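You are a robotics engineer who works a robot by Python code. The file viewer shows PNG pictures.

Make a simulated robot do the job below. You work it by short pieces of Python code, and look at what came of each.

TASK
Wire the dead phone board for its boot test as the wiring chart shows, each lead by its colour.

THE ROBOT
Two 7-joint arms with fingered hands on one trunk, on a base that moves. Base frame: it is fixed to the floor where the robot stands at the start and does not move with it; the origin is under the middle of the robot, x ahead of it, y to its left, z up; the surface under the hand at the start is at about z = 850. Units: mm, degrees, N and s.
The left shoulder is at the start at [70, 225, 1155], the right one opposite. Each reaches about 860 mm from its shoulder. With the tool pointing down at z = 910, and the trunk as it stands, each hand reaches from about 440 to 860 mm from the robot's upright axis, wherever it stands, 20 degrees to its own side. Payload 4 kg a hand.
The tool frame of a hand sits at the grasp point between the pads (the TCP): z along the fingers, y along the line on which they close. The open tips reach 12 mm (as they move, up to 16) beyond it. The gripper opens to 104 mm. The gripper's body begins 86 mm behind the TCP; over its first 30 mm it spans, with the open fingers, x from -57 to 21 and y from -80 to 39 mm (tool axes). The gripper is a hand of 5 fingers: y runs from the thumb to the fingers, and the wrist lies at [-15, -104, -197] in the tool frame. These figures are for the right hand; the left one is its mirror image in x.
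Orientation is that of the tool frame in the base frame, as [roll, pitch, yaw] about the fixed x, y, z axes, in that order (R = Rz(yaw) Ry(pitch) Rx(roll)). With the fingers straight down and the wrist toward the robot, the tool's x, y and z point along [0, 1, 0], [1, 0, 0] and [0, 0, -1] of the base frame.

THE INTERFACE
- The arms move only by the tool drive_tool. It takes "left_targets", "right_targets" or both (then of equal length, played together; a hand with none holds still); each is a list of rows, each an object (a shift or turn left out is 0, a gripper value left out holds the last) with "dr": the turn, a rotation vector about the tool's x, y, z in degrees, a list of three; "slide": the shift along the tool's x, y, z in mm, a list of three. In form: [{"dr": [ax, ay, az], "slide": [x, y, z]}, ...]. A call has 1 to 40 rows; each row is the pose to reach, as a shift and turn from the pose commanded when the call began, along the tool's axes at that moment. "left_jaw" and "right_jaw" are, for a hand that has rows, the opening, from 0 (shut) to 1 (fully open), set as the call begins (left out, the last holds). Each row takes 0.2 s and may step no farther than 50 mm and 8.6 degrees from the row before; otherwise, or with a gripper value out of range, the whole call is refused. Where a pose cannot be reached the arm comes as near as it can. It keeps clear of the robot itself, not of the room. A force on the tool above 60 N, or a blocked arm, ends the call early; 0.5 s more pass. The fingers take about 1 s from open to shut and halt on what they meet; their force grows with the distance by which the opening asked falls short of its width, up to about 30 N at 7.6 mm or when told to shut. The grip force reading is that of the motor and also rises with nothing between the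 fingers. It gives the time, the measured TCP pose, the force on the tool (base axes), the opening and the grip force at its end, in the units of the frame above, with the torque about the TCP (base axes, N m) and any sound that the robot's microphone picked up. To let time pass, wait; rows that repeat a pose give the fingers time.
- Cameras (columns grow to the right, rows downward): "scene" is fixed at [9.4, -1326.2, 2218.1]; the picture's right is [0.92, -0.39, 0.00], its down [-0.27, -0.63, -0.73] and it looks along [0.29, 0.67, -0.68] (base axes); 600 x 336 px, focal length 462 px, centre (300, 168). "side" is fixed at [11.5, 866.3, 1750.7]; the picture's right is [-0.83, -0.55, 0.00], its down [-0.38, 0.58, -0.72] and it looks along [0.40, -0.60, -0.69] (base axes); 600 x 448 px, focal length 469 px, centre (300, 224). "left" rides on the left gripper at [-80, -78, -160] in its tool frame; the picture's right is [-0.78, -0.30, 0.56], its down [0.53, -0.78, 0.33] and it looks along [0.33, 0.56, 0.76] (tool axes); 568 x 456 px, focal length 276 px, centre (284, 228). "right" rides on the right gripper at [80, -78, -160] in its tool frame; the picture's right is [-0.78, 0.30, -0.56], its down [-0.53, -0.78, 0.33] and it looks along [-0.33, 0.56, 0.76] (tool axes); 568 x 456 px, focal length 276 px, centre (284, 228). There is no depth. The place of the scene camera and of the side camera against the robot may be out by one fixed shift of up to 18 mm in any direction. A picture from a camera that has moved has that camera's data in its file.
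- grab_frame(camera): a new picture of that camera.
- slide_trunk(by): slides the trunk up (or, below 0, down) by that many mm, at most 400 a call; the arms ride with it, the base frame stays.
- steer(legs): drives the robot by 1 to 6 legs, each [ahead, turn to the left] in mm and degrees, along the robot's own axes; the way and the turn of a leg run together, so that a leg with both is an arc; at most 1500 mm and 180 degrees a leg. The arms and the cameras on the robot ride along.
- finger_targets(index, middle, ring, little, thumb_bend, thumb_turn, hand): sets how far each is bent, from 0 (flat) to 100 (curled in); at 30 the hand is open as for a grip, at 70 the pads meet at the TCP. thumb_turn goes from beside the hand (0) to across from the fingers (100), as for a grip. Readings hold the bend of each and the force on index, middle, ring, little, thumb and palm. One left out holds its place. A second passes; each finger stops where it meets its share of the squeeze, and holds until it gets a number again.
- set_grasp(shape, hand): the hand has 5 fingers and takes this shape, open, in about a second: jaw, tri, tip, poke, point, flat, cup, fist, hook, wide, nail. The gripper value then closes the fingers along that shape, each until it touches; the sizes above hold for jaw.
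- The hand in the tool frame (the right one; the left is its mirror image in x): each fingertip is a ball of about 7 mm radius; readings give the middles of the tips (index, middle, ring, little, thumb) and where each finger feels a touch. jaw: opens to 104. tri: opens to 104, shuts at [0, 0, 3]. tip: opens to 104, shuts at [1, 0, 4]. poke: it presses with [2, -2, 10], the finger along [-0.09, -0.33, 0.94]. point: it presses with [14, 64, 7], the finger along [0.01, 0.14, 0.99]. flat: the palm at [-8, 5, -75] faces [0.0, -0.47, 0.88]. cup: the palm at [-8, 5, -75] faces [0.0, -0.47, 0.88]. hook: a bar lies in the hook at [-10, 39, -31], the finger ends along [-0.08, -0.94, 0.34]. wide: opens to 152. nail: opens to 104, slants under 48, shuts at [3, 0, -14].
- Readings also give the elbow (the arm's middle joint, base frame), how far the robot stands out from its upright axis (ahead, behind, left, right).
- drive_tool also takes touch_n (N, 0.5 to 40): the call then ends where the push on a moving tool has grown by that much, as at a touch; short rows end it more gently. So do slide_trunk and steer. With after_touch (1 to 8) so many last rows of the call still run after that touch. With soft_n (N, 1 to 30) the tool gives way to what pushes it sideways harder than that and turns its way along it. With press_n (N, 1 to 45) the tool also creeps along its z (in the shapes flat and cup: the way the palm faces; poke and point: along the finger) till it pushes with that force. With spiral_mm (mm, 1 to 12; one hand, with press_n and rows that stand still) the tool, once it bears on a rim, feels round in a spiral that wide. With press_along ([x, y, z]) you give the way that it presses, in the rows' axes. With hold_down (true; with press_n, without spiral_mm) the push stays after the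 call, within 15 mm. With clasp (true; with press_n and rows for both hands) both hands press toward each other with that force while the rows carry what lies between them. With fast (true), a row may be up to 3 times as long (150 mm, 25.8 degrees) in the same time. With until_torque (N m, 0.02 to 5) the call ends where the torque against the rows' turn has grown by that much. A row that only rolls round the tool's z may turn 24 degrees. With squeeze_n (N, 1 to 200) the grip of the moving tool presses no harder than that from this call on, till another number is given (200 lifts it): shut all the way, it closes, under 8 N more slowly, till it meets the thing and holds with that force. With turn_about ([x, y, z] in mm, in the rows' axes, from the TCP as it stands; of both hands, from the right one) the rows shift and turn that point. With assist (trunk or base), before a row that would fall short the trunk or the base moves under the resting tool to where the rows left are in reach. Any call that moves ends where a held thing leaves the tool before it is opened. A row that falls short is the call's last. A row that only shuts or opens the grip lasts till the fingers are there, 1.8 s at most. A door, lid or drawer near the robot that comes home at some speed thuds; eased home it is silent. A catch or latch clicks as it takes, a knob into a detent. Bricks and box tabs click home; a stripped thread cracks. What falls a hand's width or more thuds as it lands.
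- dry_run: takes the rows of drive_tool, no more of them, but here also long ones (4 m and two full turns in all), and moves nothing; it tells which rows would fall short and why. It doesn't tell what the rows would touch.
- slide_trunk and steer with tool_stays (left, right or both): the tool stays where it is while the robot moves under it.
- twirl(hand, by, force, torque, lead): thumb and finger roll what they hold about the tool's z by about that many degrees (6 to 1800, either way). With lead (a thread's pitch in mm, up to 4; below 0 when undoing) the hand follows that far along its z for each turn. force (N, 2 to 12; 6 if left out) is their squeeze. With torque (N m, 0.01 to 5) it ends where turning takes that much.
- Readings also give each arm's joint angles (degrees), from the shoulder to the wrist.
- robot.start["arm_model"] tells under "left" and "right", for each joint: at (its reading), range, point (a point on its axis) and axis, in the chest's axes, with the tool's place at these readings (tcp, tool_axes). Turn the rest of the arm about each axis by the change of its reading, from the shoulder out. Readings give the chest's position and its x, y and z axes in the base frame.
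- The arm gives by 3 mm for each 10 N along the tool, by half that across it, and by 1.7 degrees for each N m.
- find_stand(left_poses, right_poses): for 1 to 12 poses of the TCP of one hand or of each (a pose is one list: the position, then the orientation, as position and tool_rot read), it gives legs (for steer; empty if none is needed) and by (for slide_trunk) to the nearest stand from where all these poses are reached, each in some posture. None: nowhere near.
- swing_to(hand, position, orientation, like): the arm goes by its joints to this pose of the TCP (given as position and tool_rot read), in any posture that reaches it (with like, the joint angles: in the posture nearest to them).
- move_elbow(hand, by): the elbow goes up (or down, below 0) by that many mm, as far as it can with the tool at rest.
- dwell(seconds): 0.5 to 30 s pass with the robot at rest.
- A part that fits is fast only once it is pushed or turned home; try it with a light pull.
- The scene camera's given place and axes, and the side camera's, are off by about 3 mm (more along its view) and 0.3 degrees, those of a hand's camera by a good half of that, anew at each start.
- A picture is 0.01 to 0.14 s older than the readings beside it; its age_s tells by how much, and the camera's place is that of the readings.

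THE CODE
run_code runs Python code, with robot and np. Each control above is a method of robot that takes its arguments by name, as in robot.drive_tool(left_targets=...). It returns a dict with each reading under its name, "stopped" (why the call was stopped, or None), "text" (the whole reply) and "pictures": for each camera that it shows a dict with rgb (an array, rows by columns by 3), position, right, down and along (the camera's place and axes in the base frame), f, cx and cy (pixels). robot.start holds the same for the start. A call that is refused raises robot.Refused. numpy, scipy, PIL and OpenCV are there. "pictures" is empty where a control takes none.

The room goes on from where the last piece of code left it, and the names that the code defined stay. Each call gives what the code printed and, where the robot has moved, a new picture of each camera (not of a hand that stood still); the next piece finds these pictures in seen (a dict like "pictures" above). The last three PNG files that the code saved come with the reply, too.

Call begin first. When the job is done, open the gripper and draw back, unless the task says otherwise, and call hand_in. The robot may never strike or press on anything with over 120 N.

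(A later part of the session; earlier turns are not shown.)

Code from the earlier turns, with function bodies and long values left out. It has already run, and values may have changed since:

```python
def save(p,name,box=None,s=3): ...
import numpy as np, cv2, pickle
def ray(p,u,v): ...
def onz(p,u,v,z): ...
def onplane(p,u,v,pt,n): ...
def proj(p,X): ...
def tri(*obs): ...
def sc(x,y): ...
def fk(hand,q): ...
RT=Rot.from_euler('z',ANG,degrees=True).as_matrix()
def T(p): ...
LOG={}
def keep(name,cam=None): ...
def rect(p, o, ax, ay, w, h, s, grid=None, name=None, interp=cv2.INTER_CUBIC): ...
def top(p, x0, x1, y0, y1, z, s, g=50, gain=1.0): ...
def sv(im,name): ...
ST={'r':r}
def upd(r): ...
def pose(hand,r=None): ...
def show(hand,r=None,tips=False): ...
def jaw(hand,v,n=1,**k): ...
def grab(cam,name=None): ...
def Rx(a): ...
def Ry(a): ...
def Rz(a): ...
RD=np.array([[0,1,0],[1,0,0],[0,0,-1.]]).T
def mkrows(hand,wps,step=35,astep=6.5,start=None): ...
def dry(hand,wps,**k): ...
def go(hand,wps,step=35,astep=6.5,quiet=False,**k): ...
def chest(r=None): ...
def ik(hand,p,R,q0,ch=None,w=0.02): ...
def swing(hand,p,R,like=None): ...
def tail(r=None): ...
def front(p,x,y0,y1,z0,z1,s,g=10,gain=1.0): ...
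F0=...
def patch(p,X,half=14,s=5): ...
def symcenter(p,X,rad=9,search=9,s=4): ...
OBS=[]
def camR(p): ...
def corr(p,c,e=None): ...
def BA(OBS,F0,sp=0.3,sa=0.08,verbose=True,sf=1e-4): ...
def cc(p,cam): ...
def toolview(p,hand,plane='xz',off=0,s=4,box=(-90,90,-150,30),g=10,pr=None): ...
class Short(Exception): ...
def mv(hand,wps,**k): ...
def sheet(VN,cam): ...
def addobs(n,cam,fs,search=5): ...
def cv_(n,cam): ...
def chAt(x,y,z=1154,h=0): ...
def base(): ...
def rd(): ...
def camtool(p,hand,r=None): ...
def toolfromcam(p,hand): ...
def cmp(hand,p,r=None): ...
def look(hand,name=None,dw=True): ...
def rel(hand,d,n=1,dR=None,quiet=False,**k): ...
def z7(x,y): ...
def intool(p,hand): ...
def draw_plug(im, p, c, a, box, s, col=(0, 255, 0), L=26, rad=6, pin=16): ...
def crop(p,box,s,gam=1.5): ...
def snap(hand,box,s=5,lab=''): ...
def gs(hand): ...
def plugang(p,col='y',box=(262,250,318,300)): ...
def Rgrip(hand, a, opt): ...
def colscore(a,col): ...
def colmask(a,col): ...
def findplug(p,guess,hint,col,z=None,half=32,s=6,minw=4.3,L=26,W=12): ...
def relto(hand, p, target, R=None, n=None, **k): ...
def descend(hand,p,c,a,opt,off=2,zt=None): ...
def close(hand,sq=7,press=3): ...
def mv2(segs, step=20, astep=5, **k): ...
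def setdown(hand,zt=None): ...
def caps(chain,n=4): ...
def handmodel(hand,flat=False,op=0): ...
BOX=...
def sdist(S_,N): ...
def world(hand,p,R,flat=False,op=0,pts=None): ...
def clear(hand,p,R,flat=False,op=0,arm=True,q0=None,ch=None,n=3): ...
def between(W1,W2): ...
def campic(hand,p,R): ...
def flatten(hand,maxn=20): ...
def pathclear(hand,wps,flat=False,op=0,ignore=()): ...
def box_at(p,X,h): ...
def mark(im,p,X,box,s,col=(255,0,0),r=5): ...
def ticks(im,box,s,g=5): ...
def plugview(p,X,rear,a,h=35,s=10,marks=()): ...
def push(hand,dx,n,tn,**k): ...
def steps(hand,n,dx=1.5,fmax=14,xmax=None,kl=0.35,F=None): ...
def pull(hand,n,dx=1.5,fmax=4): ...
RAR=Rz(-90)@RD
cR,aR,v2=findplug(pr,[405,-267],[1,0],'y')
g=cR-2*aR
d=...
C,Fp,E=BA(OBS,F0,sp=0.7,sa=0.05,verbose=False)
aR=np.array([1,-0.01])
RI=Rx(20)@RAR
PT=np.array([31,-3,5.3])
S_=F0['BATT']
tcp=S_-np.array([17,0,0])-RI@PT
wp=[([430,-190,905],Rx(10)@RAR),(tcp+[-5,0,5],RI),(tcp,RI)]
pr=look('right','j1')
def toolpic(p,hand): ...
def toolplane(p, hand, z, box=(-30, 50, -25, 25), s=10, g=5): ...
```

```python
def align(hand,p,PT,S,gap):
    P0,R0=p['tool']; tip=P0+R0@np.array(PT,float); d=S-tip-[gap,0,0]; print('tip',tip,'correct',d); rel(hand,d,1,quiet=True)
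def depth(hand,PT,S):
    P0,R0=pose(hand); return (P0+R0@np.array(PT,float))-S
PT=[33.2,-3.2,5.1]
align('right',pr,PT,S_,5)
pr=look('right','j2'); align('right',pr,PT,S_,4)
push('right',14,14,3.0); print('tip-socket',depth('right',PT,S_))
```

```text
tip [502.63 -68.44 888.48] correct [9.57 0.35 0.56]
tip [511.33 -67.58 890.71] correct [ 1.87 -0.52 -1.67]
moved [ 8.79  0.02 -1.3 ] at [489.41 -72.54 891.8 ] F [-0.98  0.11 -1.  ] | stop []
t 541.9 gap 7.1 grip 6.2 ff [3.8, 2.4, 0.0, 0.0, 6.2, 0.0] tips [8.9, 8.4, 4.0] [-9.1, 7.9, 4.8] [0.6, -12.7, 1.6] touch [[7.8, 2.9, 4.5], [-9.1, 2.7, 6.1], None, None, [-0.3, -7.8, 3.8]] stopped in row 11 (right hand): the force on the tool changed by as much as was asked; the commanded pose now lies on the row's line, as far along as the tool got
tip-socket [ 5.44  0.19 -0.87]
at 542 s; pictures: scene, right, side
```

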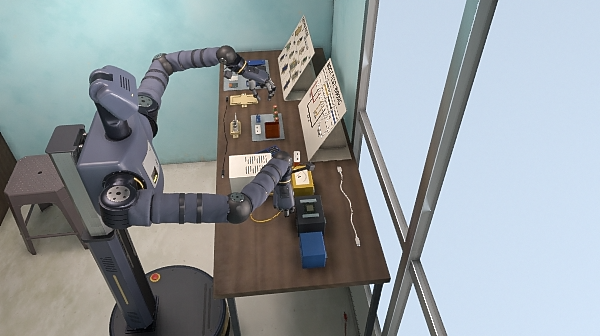

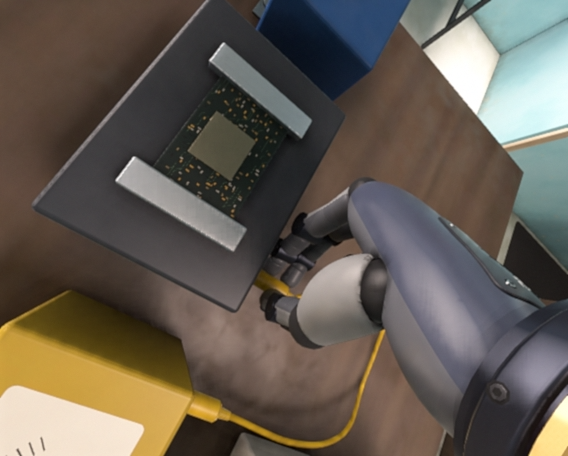

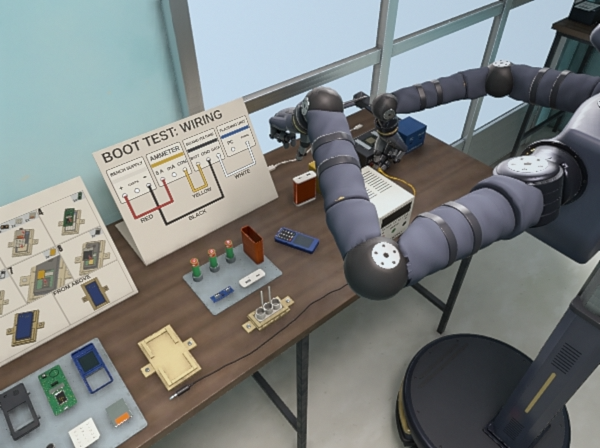

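```python
jaw('right',0,squeeze_n=13); gs('right')
steps('right',14,1.2,10,500)
pr=look('right','j3'); gs('right'); print('tip-socket',depth('right',PT,S_))
sv(toolplane(pr,'right',5.3,s=10),'a.png')
```

```text
t 542.5 gap 5.9 grip 12.4 ff [6.2, 4.8, 0.1, 0.1, 11.5, 0.0] tips [8.9, 8.4, 4.0] [-9.1, 7.9, 4.8] [0.5, -12.5, 2.8] touch [[7.8, 2.4, 5.6], [-9.4, 3.8, 4.6], None, None, [0.2, -7.7, 4.3]] None
0 [489.95 -72.58 891.8 ] F [-3.11 -0.76  0.3 ] ff [6.4, 5.0, 11.5] tipx 8.9 -9.1 -1.1 [] 
1 [489.7  -72.45 893.2 ] F [-4.67 -0.82  1.3 ] ff [6.3, 5.2, 11.4] tipx 8.9 -9.1 -1.1 [] 
2 [490.02 -72.46 893.2 ] F [-4.91 -0.38  0.2 ] ff [6.3, 5.2, 11.2] tipx 8.9 -9.1 -1.1 [] 
3 [491.82 -72.21 890.8 ] F [-4.06 -0.43 -0.1 ] ff [6.3, 5.2, 11.5] tipx 8.9 -9.1 -1.1 [] 
4 [493.55 -73.04 893.7 ] F [-2.34  0.11  1.  ] ff [6.1, 5.1, 11.8] tipx 8.9 -9.1 -1.1 [] 
5 [493.96 -73.01 893.9 ] F [-4.28 -0.39 -0.4 ] ff [6.3, 5.3, 11.6] tipx 8.9 -9.1 -1.1 [] 
6 [494.58 -71.98 893.  ] F [-5.2  -0.78  0.3 ] ff [6.5, 5.3, 11.6] tipx 8.9 -9.1 -0.9 [] 
7 [495.81 -71.91 892.9 ] F [-7.02 -1.66  0.9 ] ff [5.8, 5.5, 11.6] tipx 8.9 -9.1 -1.1 [] 
8 [496.22 -72.2  892.9 ] F [-7.28 -0.49 -0.2 ] ff [5.4, 5.8, 11.7] tipx 8.9 -9.1 -1.1 [] 
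9 [497.58 -73.87 893.9 ] F [-8.97 -1.12  0.3 ] ff [5.5, 5.9, 12.0] tipx 8.9 -9.1 -1.0 [] 
10 [498.02 -73.95 894.  ] F [-9.32  0.34  0.5 ] ff [5.6, 6.0, 11.8] tipx 8.9 -9.1 -2.7 [] 
11 [499.32 -73.75 893.2 ] F [-10.38  -0.3    0.1 ] ff [6.7, 5.9, 11.6] tipx 8.9 -9.1 -1.9 [] 
t 548.3 gap 5.5 grip 12.6 ff [6.8, 6.0, 0.0, 0.1, 11.7, 0.1] tips [8.9, 8.4, 4.0] [-9.1, 7.9, 4.8] [-1.9, -12.0, 1.6] touch [[6.8, 2.7, 4.9], [-9.4, 2.8, 4.7], None, None, [-2.6, -8.4, 4.8]] None
tip-socket [15.27 -0.74  0.36]
at 548 s; pictures: scene, right, side, a.png
```

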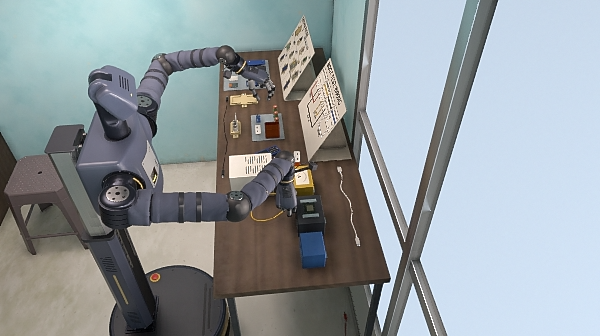

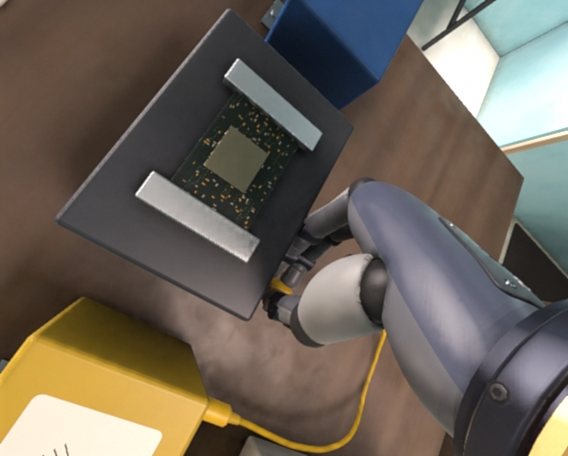

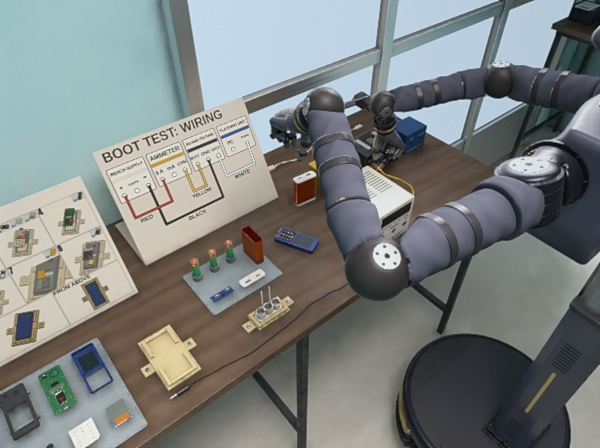

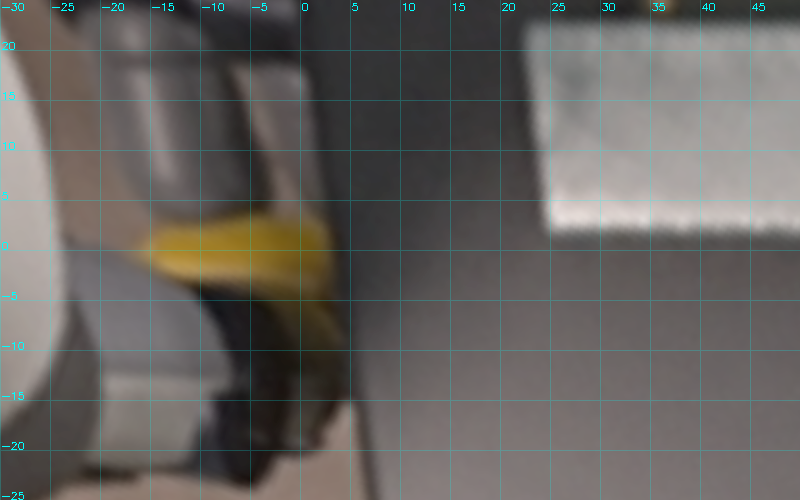

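```python
rel('right',[-3,0,0],1,quiet=True); pull('right',8,1.2,3.5)
rel('right',[2,0,0],1,quiet=True); jaw('right',0.27); gs('right')
P0,R0=pose('right'); rel('right',-R0[:,2]*35+np.array([-8,0,0]),3,quiet=True)
mv('right',[([430,-110,970],Rx(10)@RAR),([400,-180,980],Rz(-20)@RD),([470,-150,960],Rz(25)@Ry(-10)@RD)])
pr=look('right','j4')
sv(top(pr,440,540,-120,50,889,8,10,1.3),'a.png')
```

```text
0 [496.71 -73.1  894.2 ] F [-5.71  0.84  1.3 ] tipx 8.9 -9.1 -0.6 [] 
1 [496.91 -72.72 893.9 ] F [-2.93  0.34  0.5 ] tipx 8.9 -9.1 0.1 [] 
2 [496.52 -72.84 894.1 ] F [-1.06  0.72 -0.2 ] tipx 9.0 -9.1 0.1 [] 
3 [496.   -73.84 894.3 ] F [-0.52  0.99  2.3 ] tipx 8.9 -9.3 1.4 [] 
4 [493.9  -74.18 895.8 ] F [-0.32  0.01  1.4 ] tipx 9.1 -8.5 2.3 [] 
5 [494.21 -73.14 895.1 ] F [ 1.72 -0.82  0.3 ] tipx 9.1 -8.5 2.1 [] 
6 [493.09 -73.6  894.9 ] F [ 3.5 -0.8  1.1] tipx 8.5 -8.5 2.1 [] 
7 [491.76 -73.7  897.5 ] F [ 1.74 -1.55  2.2 ] tipx 9.3 -9.3 1.0 [] 
t 555.9 gap 26.5 grip 0.1 ff [0.0, 0.0, 0.0, 0.1, 0.0, 0.0] tips [8.9, 21.4, 3.6] [-9.3, 21.1, 3.9] [0.0, -22.2, 2.9] touch None None
right t 561.9 pos [ 472.07 -151.37  958.5 ] x [-0.421, 0.907, -0.003] z [0.156, 0.069, -0.985] F [-0.26 -0.18 -0.4 ] gap 26.6 grip 0.0 stop None
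   q [99.8, 35.4, -119.8, 113.1, 34.7, -45.2, 83.6] elbow [ 268.57 -486.65 1268.3 ]
   err [ 2.07 -1.37 -1.5 ] [-0.27  0.1  -0.1 ]
at 562 s; pictures: scene, right, side, a.png
```

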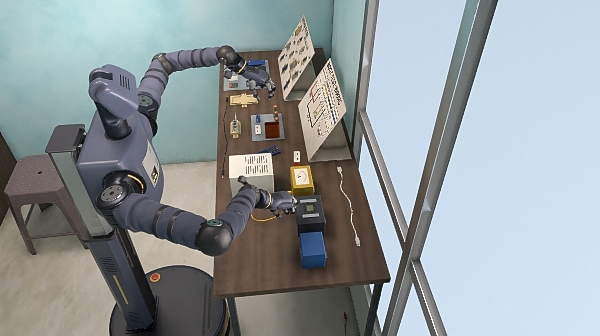

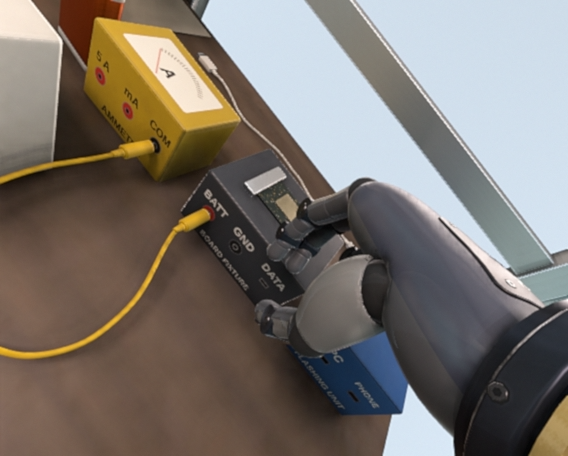

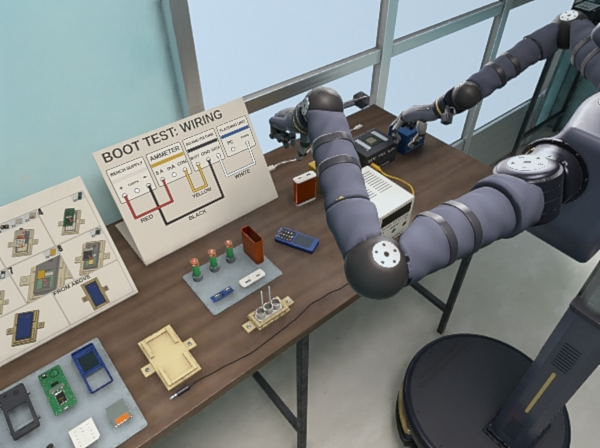

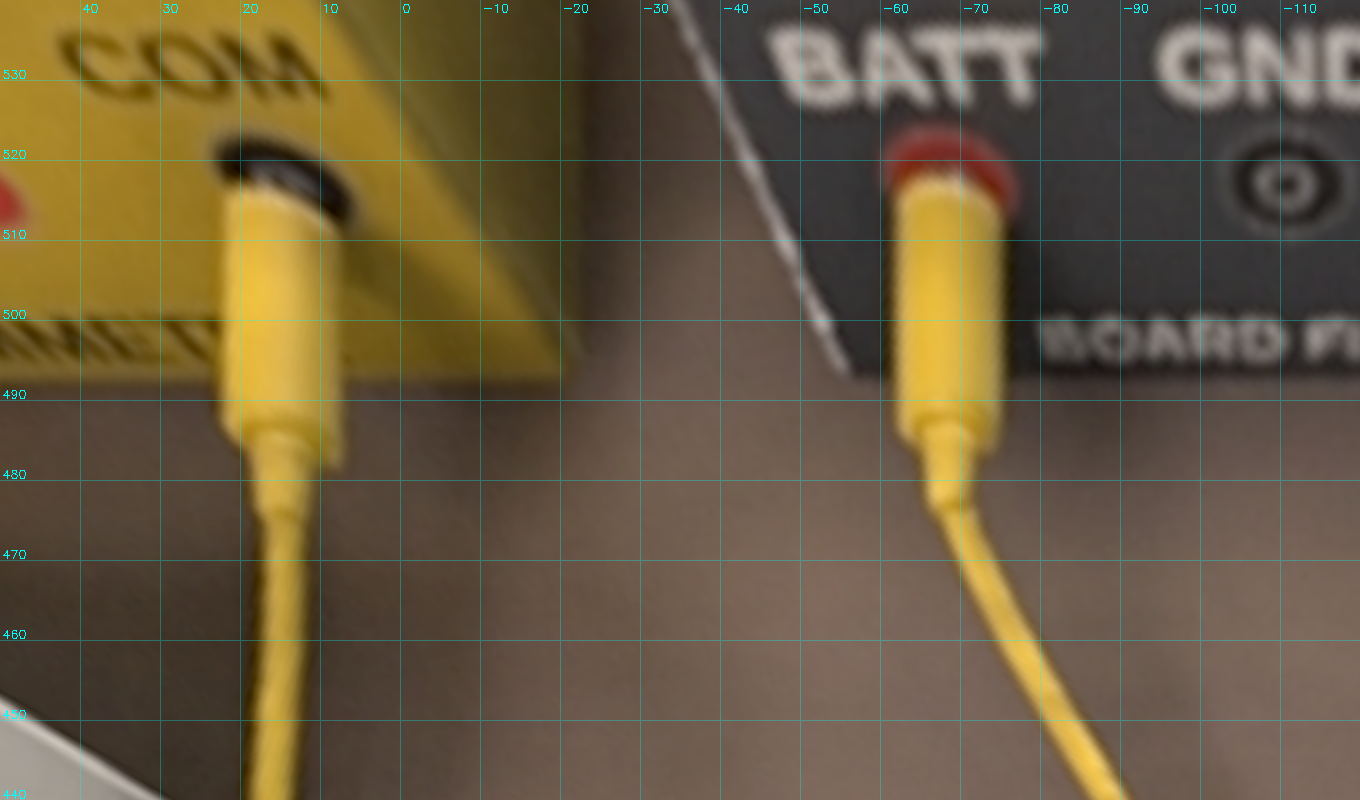

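```python
mv('right',[([440,-250,1100],Ry(-20)@RD)])
upd(robot.steer(legs=[[-400,0]])); b=base(); print(b, ST['r']['stands out'])
c,Cc=chest(); print(c)
RL=Rz(70)@Ry(-25)@RD
wl=[(c+[420,520,-20],Rz(35)@Ry(-20)@RD),(c+[150,680,0],RL)]
print(dry('left',wl)['text'].split('\n')[0])
mv('left',wl); print(ST['r']['stands out'])
```

```text
right t 564.2 pos [ 439.29 -250.92 1102.2 ] x [-0.002, 1.0, 0.0] z [0.342, 0.001, -0.94] F [0.29 0.41 0.  ] gap 26.6 grip 0.1 stop None
   q [117.0, 51.3, -114.7, 134.0, 40.8, -72.4, 95.1] elbow [ 192.73 -559.6  1320.  ]
   err [-0.71 -0.92  2.2 ] [ 0.  -0.   0.1]
[-485.58  -89.76    0.2 ] [566.0, 270.0, 620.0, 544.0]
[-485.43  -88.88 1227.5 ]
every row is in reach
left t 571.0 pos [-334.22  592.52 1225.6 ] x [-0.938, 0.345, -0.002] z [0.147, 0.396, -0.906] F [-0.68  0.84 -0.2 ] gap 25.8 grip 0.0 stop None
   q [102.1, 140.4, -62.2, 126.7, 55.9, -82.7, 45.4] elbow [-655.18  358.27 1184.5 ]
   err [ 1.21  1.39 -1.9 ] [-0.03 -0.09 -0.2 ]
[565.0, 270.0, 726.0, 544.0]
at 571 s; pictures: scene, right, left, side
```

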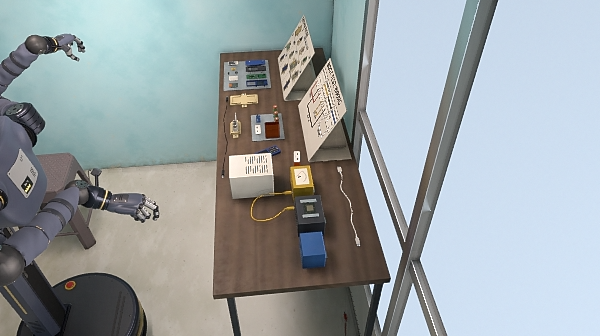

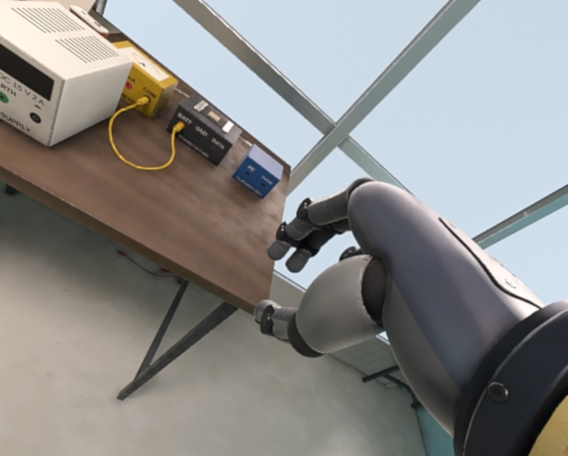

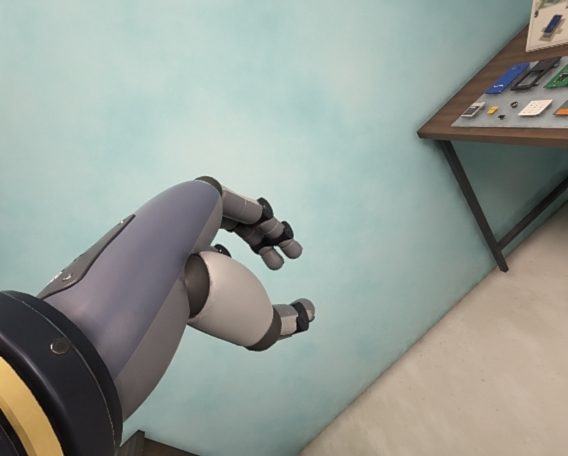

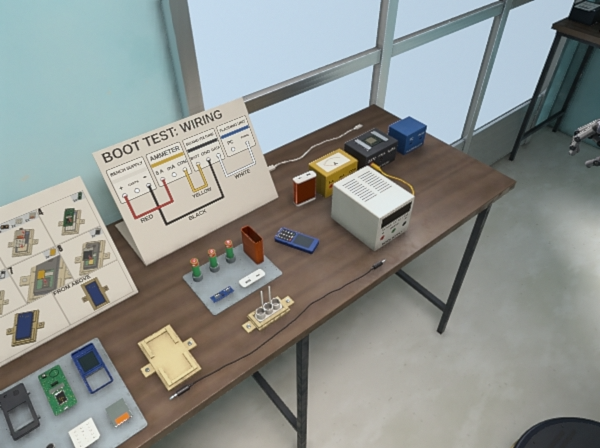

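```python
upd(robot.steer(legs=[[50,0]])); 
upd(robot.slide_trunk(by=-380)); print(base(),chest()[0],ST['r']['trunk travel left (down, up)']); show('right'); show('left')
pr=look('right','f1'); save(pr,'a.png',None,2.4)
```

```text
[-438.14  -87.03    0.4 ] [-436.08  -88.59  845.4 ] [-341.0, 599.0]
right t 577.7 pos [  84.15 -249.99  721.7 ] x [-0.009, 1.0, 0.002] z [0.344, 0.005, -0.939] F [ 0.08 -0.92 -0.4 ] gap 26.6 grip 0.0 stop None
   q [117.1, 51.2, -114.3, 133.7, 41.3, -72.5, 94.7] elbow [-160.95 -559.68  938.9 ]
left t 577.7 pos [-284.33  591.4   847.7 ] x [-0.938, 0.345, 0.0] z [0.147, 0.4, -0.905] F [ 0.58  0.49 -1.2 ] gap 25.8 grip 0.0 stop None
   q [101.7, 140.3, -61.9, 126.6, 56.0, -82.6, 45.5] elbow [-607.25  358.75  806.9 ]
at 578 s; pictures: scene, right, left, side, a.png
```

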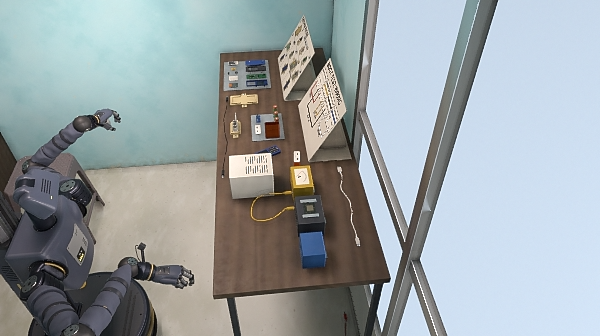

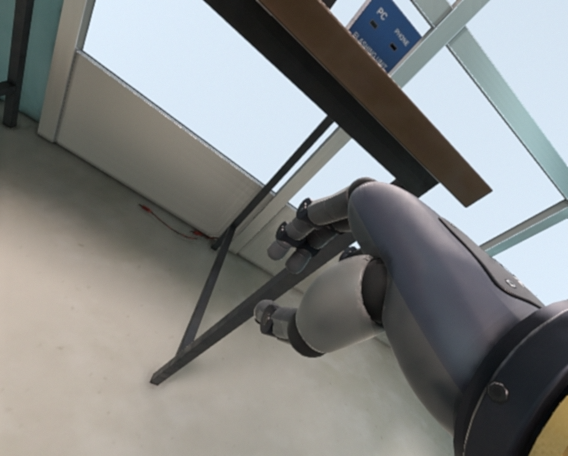

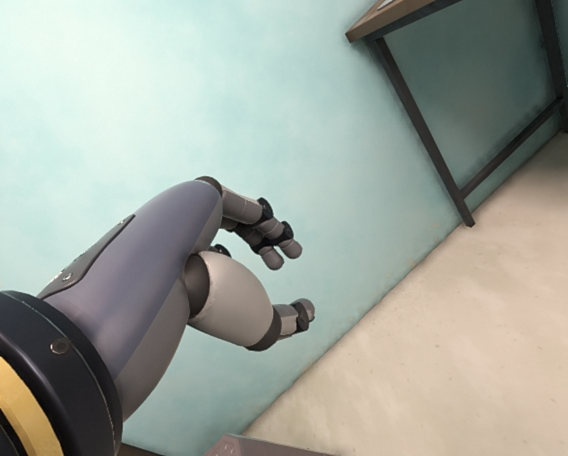

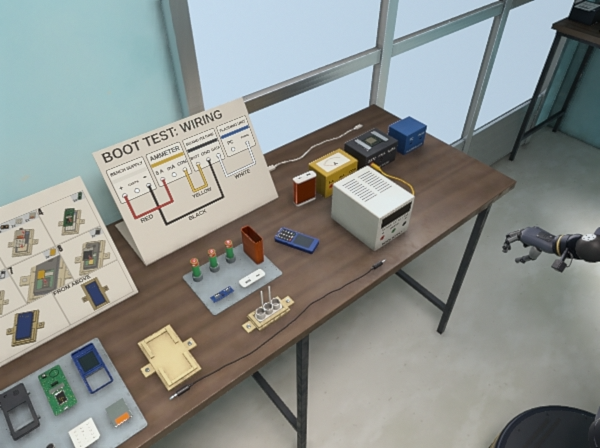

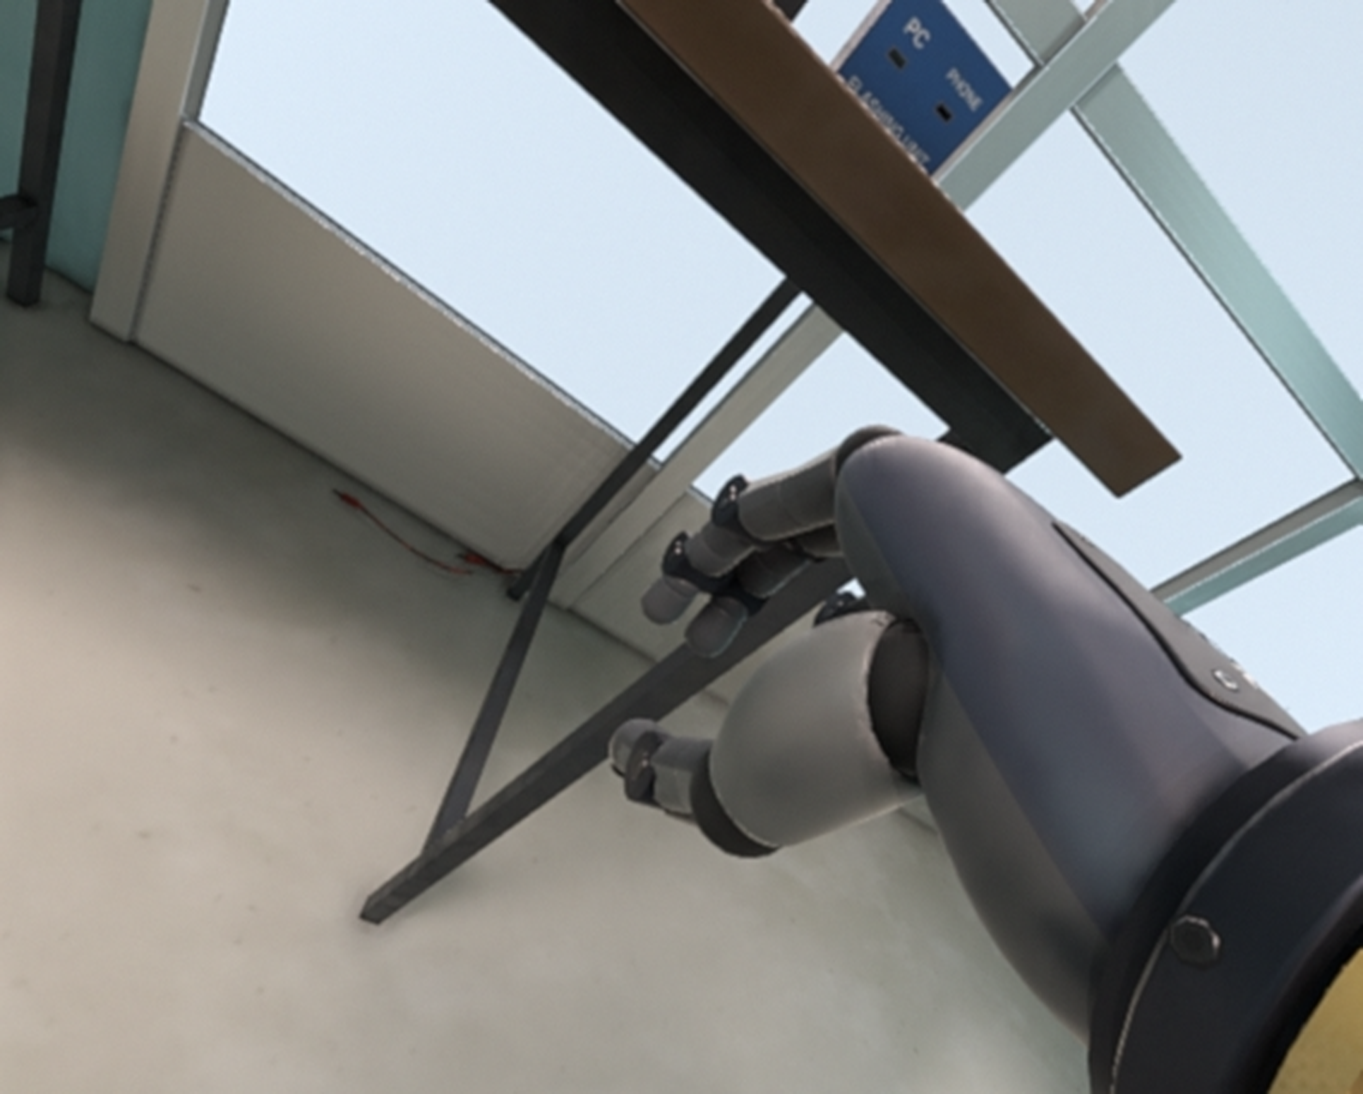

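```python
for n,xy,z in [('plug1',(349,500),6),('pin1',(333,491),4),('plug2',(475,558),6),('front foot',(371,921),0),('rear foot',(514,598),0),('wall',(135,343),0),('wall',(400,500),0),('wall',(570,608),0),('mid rear foot',(22,303),0)]:
    print(n,onz(pr,xy[0]/2.4,xy[1]/2.4,z))
print('apron low',[onplane(pr,x/2.4,y/2.4,[X,0,0],[1,0,0]) for X in (240,265) for x,y in [(490,0),(945,432)]])
print('top edge',[onplane(pr,x/2.4,y/2.4,[207,0,0],[1,0,0]) for x,y in [(770,0),(1181,458)]])
print('brace',onplane(pr,452/2.4,825/2.4,[0,-365,0],[0,1,0]),onplane(pr,553/2.4,548/2.4,[0,-365,0],[0,1,0]))
# head outline from the fixed cameras
a=LOG['s0_scene']; b=LOG['s0_side']
sv(np.hstack([crop(a,(100,50,220,170),6,1.2),crop(b,(480,0,600,120),6,1.2)]),'a.png')
```

```text
plug1 [779.07 -61.03   6.  ]
pin1 [779.91 -34.51   4.  ]
plug2 [ 815.01 -274.6     6.  ]
front foot [ 251.16 -366.56    0.  ]
rear foot [ 787.11 -366.32    0.  ]
wall [834.57 303.01  -0.  ]
wall [ 846.1 -120.4    0. ]
wall [ 838.9  -469.66   -0.  ]
mid rear foot [786.04 416.38   0.  ]
apron low [array([240.  , -94.88, 794.04]), array([ 240.  , -334.61,  790.76]), array([265.  , -87.97, 789.49]), array([ 265.  , -349.03,  785.93])]
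top edge [array([ 207.  , -168.68,  851.46]), array([ 207.  , -392.28,  849.97])]
brace [ 300.62 -365.    166.76] [ 815.75 -365.    119.57]
at 578 s; pictures: a.png
```

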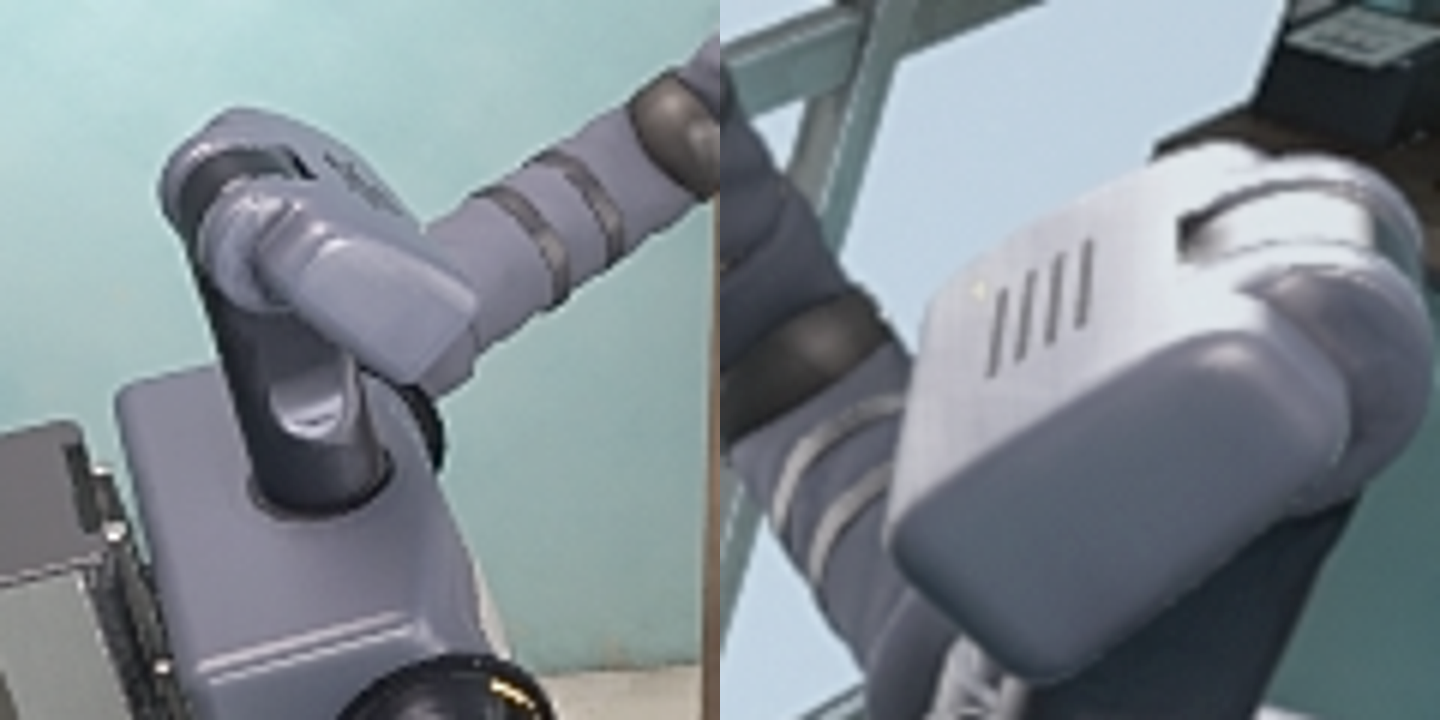

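```python
ny=RT.T@np.array([0,1,0.])
for y in (-60,-80):
    print('scene',RT@onplane(a,179.7,100,ny*y,ny),RT@onplane(a,170,113,ny*y,ny),'| side',RT@onplane(b,508.3,88.3,-ny*y,ny),RT@onplane(b,532,113,-ny*y,ny))
BOX['wall']=([843,-3000,0],[900,3000,3000]); BOX['apron']=([235,-385,783],[275,1250,825]); BOX['apronR']=([235,-385,783],[805,-345,825]);BOX['apronB']=([765,-385,783],[805,1250,825])
BOX['legRb']=([768,-385,0],[805,-348,825]); BOX['legR']=([233,-385,0],[270,-348,825]); BOX['brR']=([235,-385,110],[795,-348,190])
q0=[45,20,-60,60,30,-50,40]
for bx,by,h in [(-20,0,25),(-20,0,35),(-20,40,35),(-40,40,35),(-40,60,40),(0,0,20)]:
    for cz in (505,):
        print(bx,by,h,[clear('right',p_,RD,op=8,q0=q0,ch=chAt(bx,by,cz,h),n=3)[:3] for p_ in ([779,-63,10],)], ik('right',[779,-63,10],RD,q0,chAt(bx,by,cz,h))[2][[1,3]].round())
```

```text
scene [ 135.35  -60.   1373.87] [  96.96  -60.   1334.16] | side [ 123.08   60.   1368.38] [  73.78   60.   1337.15]
scene [ 133.36  -80.   1387.21] [  95.58  -80.   1348.12] | side [ 120.31   80.   1377.87] [  72.24   80.   1347.41]
-20 0 25 [([(-1.0, 'index', 'floor'), (8.0, 'middle', 'wall'), (102.5, 'upper', 'legR')], [50.0, 27.0, -54.0, 36.0, 31.0, -40.0, 44.0], np.float64(0.0))] [[ 138. -174.  505.]
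 [ 412. -199.  321.]]
-20 0 35 [([(-1.0, 'index', 'floor'), (8.0, 'middle', 'wall'), (103.8, 'upper', 'legR')], [39.0, 44.0, -49.0, 52.0, 31.0, -43.0, 52.0], np.float64(0.0))] [[ 166. -144.  505.]
 [ 428. -228.  321.]]
-20 40 35 [([(-1.0, 'index', 'floor'), (8.0, 'middle', 'wall'), (125.4, 'upper', 'legR')], [36.0, 48.0, -48.0, 53.0, 35.0, -40.0, 50.0], np.float64(0.0))] [[ 166. -104.  505.]
 [ 423. -214.  328.]]
-40 40 35 [([(-1.0, 'index', 'floor'), (8.0, 'middle', 'wall'), (135.5, 'upper', 'legR')], [40.0, 45.0, -49.0, 45.0, 39.0, -38.0, 44.0], np.float64(0.0))] [[ 146. -104.  505.]
 [ 412. -191.  329.]]
-40 60 40 [([(-1.0, 'index', 'floor'), (8.0, 'middle', 'wall'), (148.7, 'upper', 'legR')], [33.0, 55.0, -47.0, 50.0, 43.0, -35.0, 47.0], np.float64(0.0))] [[ 158.  -67.  505.]
 [ 418. -190.  342.]]
0 0 20 [([(-1.0, 'index', 'floor'), (8.0, 'middle', 'wall'), (92.4, 'upper', 'legR')], [51.0, 22.0, -56.0, 37.0, 28.0, -41.0, 45.0], np.float64(0.0))] [[ 143. -187.  505.]
 [ 414. -206.  318.]]
at 578 s; pictures: none, as the robot has not moved
```

```python
upd(robot.slide_trunk(by=-335)); upd(robot.steer(legs=[[0,11.5]])); print(base(),chest()[0])
c,Cc=chest()
Rh=Cc@Ry(-15)@RD
wp=[(c+Cc@np.array([710,-110,-260]),Rh)]; print(wp[0][0],pathclear('right',wp))
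mv('right',wp)
r=upd(robot.move_elbow(hand='right',by=-150)); show('right'); tail()
```

```text
[-436.8   -89.65   11.9 ] [-434.81  -88.3   511.2 ]
[282.76 -51.82 251.2 ] [(187.6, 'little', 'legR')]
right t 586.4 pos [281.89 -51.92 251.4 ] x [-0.204, 0.979, 0.002] z [0.258, 0.056, -0.965] F [ 0.22 -0.04 -0.7 ] gap 26.6 grip 0.0 stop None
   q [95.4, 25.1, -116.1, 82.7, 39.5, -48.7, 88.5] elbow [   5.67 -354.14  530.9 ]
   err [-0.87 -0.1   0.2 ] [ 0.16 -0.27  0.08]
right t 588.2 pos [283.17 -51.31 251.3 ] x [-0.199, 0.98, 0.0] z [0.255, 0.052, -0.965] F [ 0.02 -0.73  0.4 ] gap 26.6 grip 0.2 stop None
   q [63.7, 25.5, -66.7, 82.3, 22.7, -65.1, 57.7] elbow [ -25.37 -358.04  385.8 ]
at 588 s; pictures: scene, right, left, side
```

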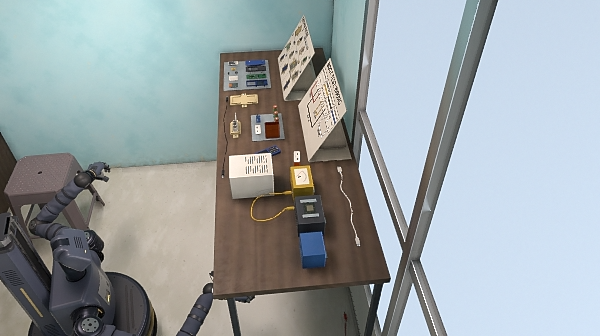

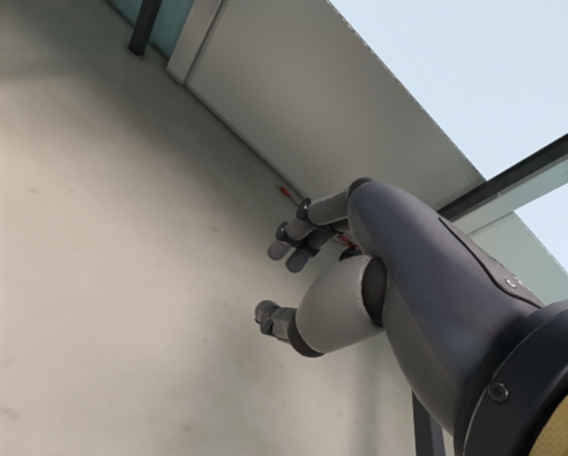

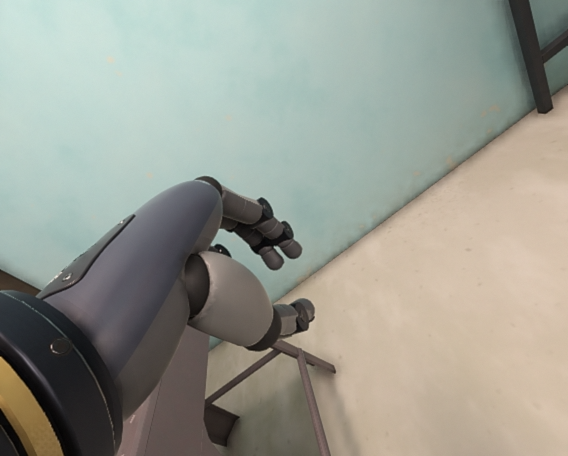

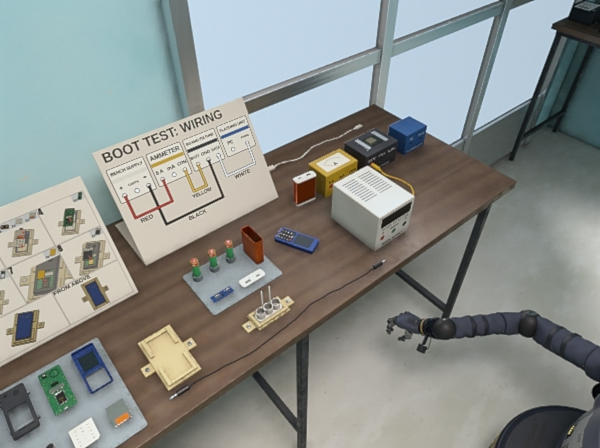

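```python
upd(robot.steer(legs=[[0,7]])); print(base())
def armclear(hand,op=8,n=3):
    c,Cc=chest(); pts=fk(hand,ST['r'][hand+'_joint angles'])[2]@Cc.T+c; P_,R_=pose(hand); W,N=world(hand,P_,R_,False,op,pts); return sdist(W,N)[:n]
print(armclear('right'),armclear('left'))
upd(robot.steer(legs=[[200,0]])); print(base(),ST['r']['stopped']); show('right'); print(armclear('right'),armclear('left'))
```

```text
[-435.07  -89.84   18.3 ]
[(169.1, 'fore', 'legR'), (235.1, 'thumb', 'floor'), (245.9, 'fore', 'brR')] [(415.0, 'fore', 'floor'), (639.2, 'cam', 'legL'), (639.4, 'cam', 'table')]
[-249.71  -28.55   18.7 ] None
right t 590.9 pos [458.37  97.73 251.3 ] x [-0.319, 0.948, 0.0] z [0.247, 0.083, -0.965] F [-0.42 -0.34 -0.6 ] gap 26.6 grip 0.0 stop None
   q [63.8, 25.5, -66.8, 82.4, 22.8, -65.1, 57.8] elbow [ 194.43 -247.27  388.6 ]
[(52.8, 'fore', 'legR'), (166.9, 'fore', 'brR'), (233.3, 'cam', 'legL')] [(414.6, 'fore', 'floor'), (459.5, 'cam', 'legL'), (464.9, 'cam', 'table')]
at 591 s; pictures: scene, right, left, side
```

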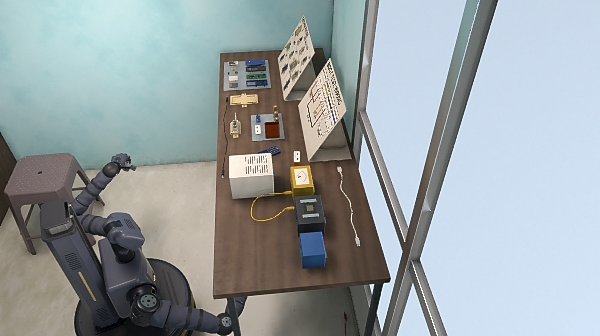

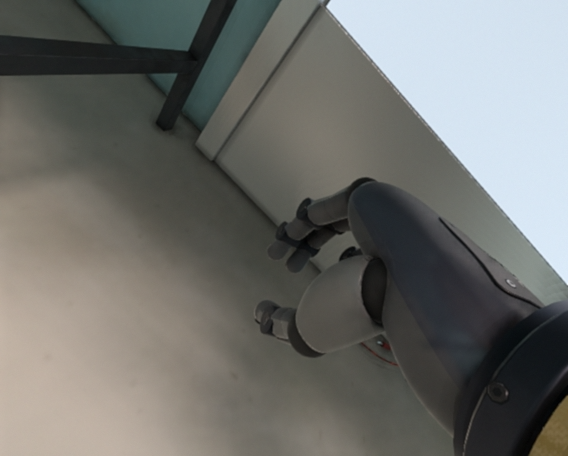

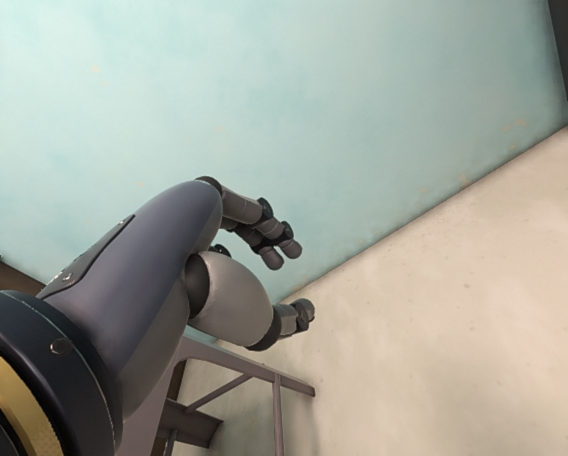

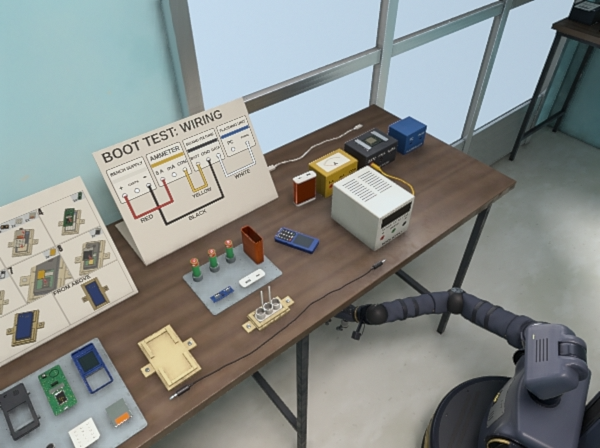

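```python
upd(robot.steer(legs=[[245,0]],touch_n=10)); print(base(),ST['r']['stopped']); print(armclear('right'),armclear('left'))
mv('right',[([700,40,200],Ry(-10)@RD)]); print(armclear('right'))
upd(robot.steer(legs=[[0,10]])); print(base(),ST['r']['stopped']); show('right')
mv('right',[([730,-70,130],Ry(-5)@RD),([760,-85,70],RD)]); print(armclear('right'))
pr=look('right','f2'); sv(top(pr,680,860,-200,40,6,5,10,1.8),'a.png')
```

```text
[-14.87  52.45  19.  ] None
[(102.4, 'middle', 'wall'), (136.3, 'upper', 'legR'), (189.4, 'index', 'legLb')] [(215.3, 'upper', 'legL'), (265.0, 'cam', 'apron'), (265.7, 'cam', 'table')]
right t 597.7 pos [698.35  40.5  199.5 ] x [0.002, 1.0, 0.003] z [0.17, 0.003, -0.985] F [-0.35  0.1  -0.4 ] gap 26.6 grip 0.0 stop None
   q [55.7, 37.9, -63.0, 88.4, 20.9, -72.3, 68.1] elbow [ 400.87 -244.24  368.2 ]
   err [-1.65  0.5  -0.5 ] [ 0.2  0.2 -0.1]
[(88.1, 'upper', 'legR'), (95.2, 'middle', 'wall'), (151.7, 'fore', 'brR')]
[-11.3  52.1  29.2] None
right t 598.9 pos [689.75 165.29 200.6 ] x [-0.174, 0.985, 0.002] z [0.169, 0.032, -0.985] F [0.32 0.31 1.  ] gap 26.6 grip 0.0 stop None
   q [55.8, 37.8, -63.0, 88.5, 20.9, -72.5, 68.0] elbow [ 444.4  -162.39  372.1 ]
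right t 601.3 pos [759.54 -86.34  68.5 ] x [-0.003, 1.0, 0.002] z [-0.0, 0.002, -1.0] F [-0.67 -0.21 -0.4 ] gap 26.6 grip 0.0 stop None
   q [44.6, 54.6, -61.2, 66.3, 39.9, -44.5, 54.3] elbow [ 412.81 -263.77  369.7 ]
   err [-0.46 -1.34 -1.5 ] [0.1 0.  0.2]
[(27.4, 'middle', 'wall'), (57.5, 'middle', 'floor'), (86.6, 'upper', 'legR')]
at 602 s; pictures: scene, right, left, side, a.png
```

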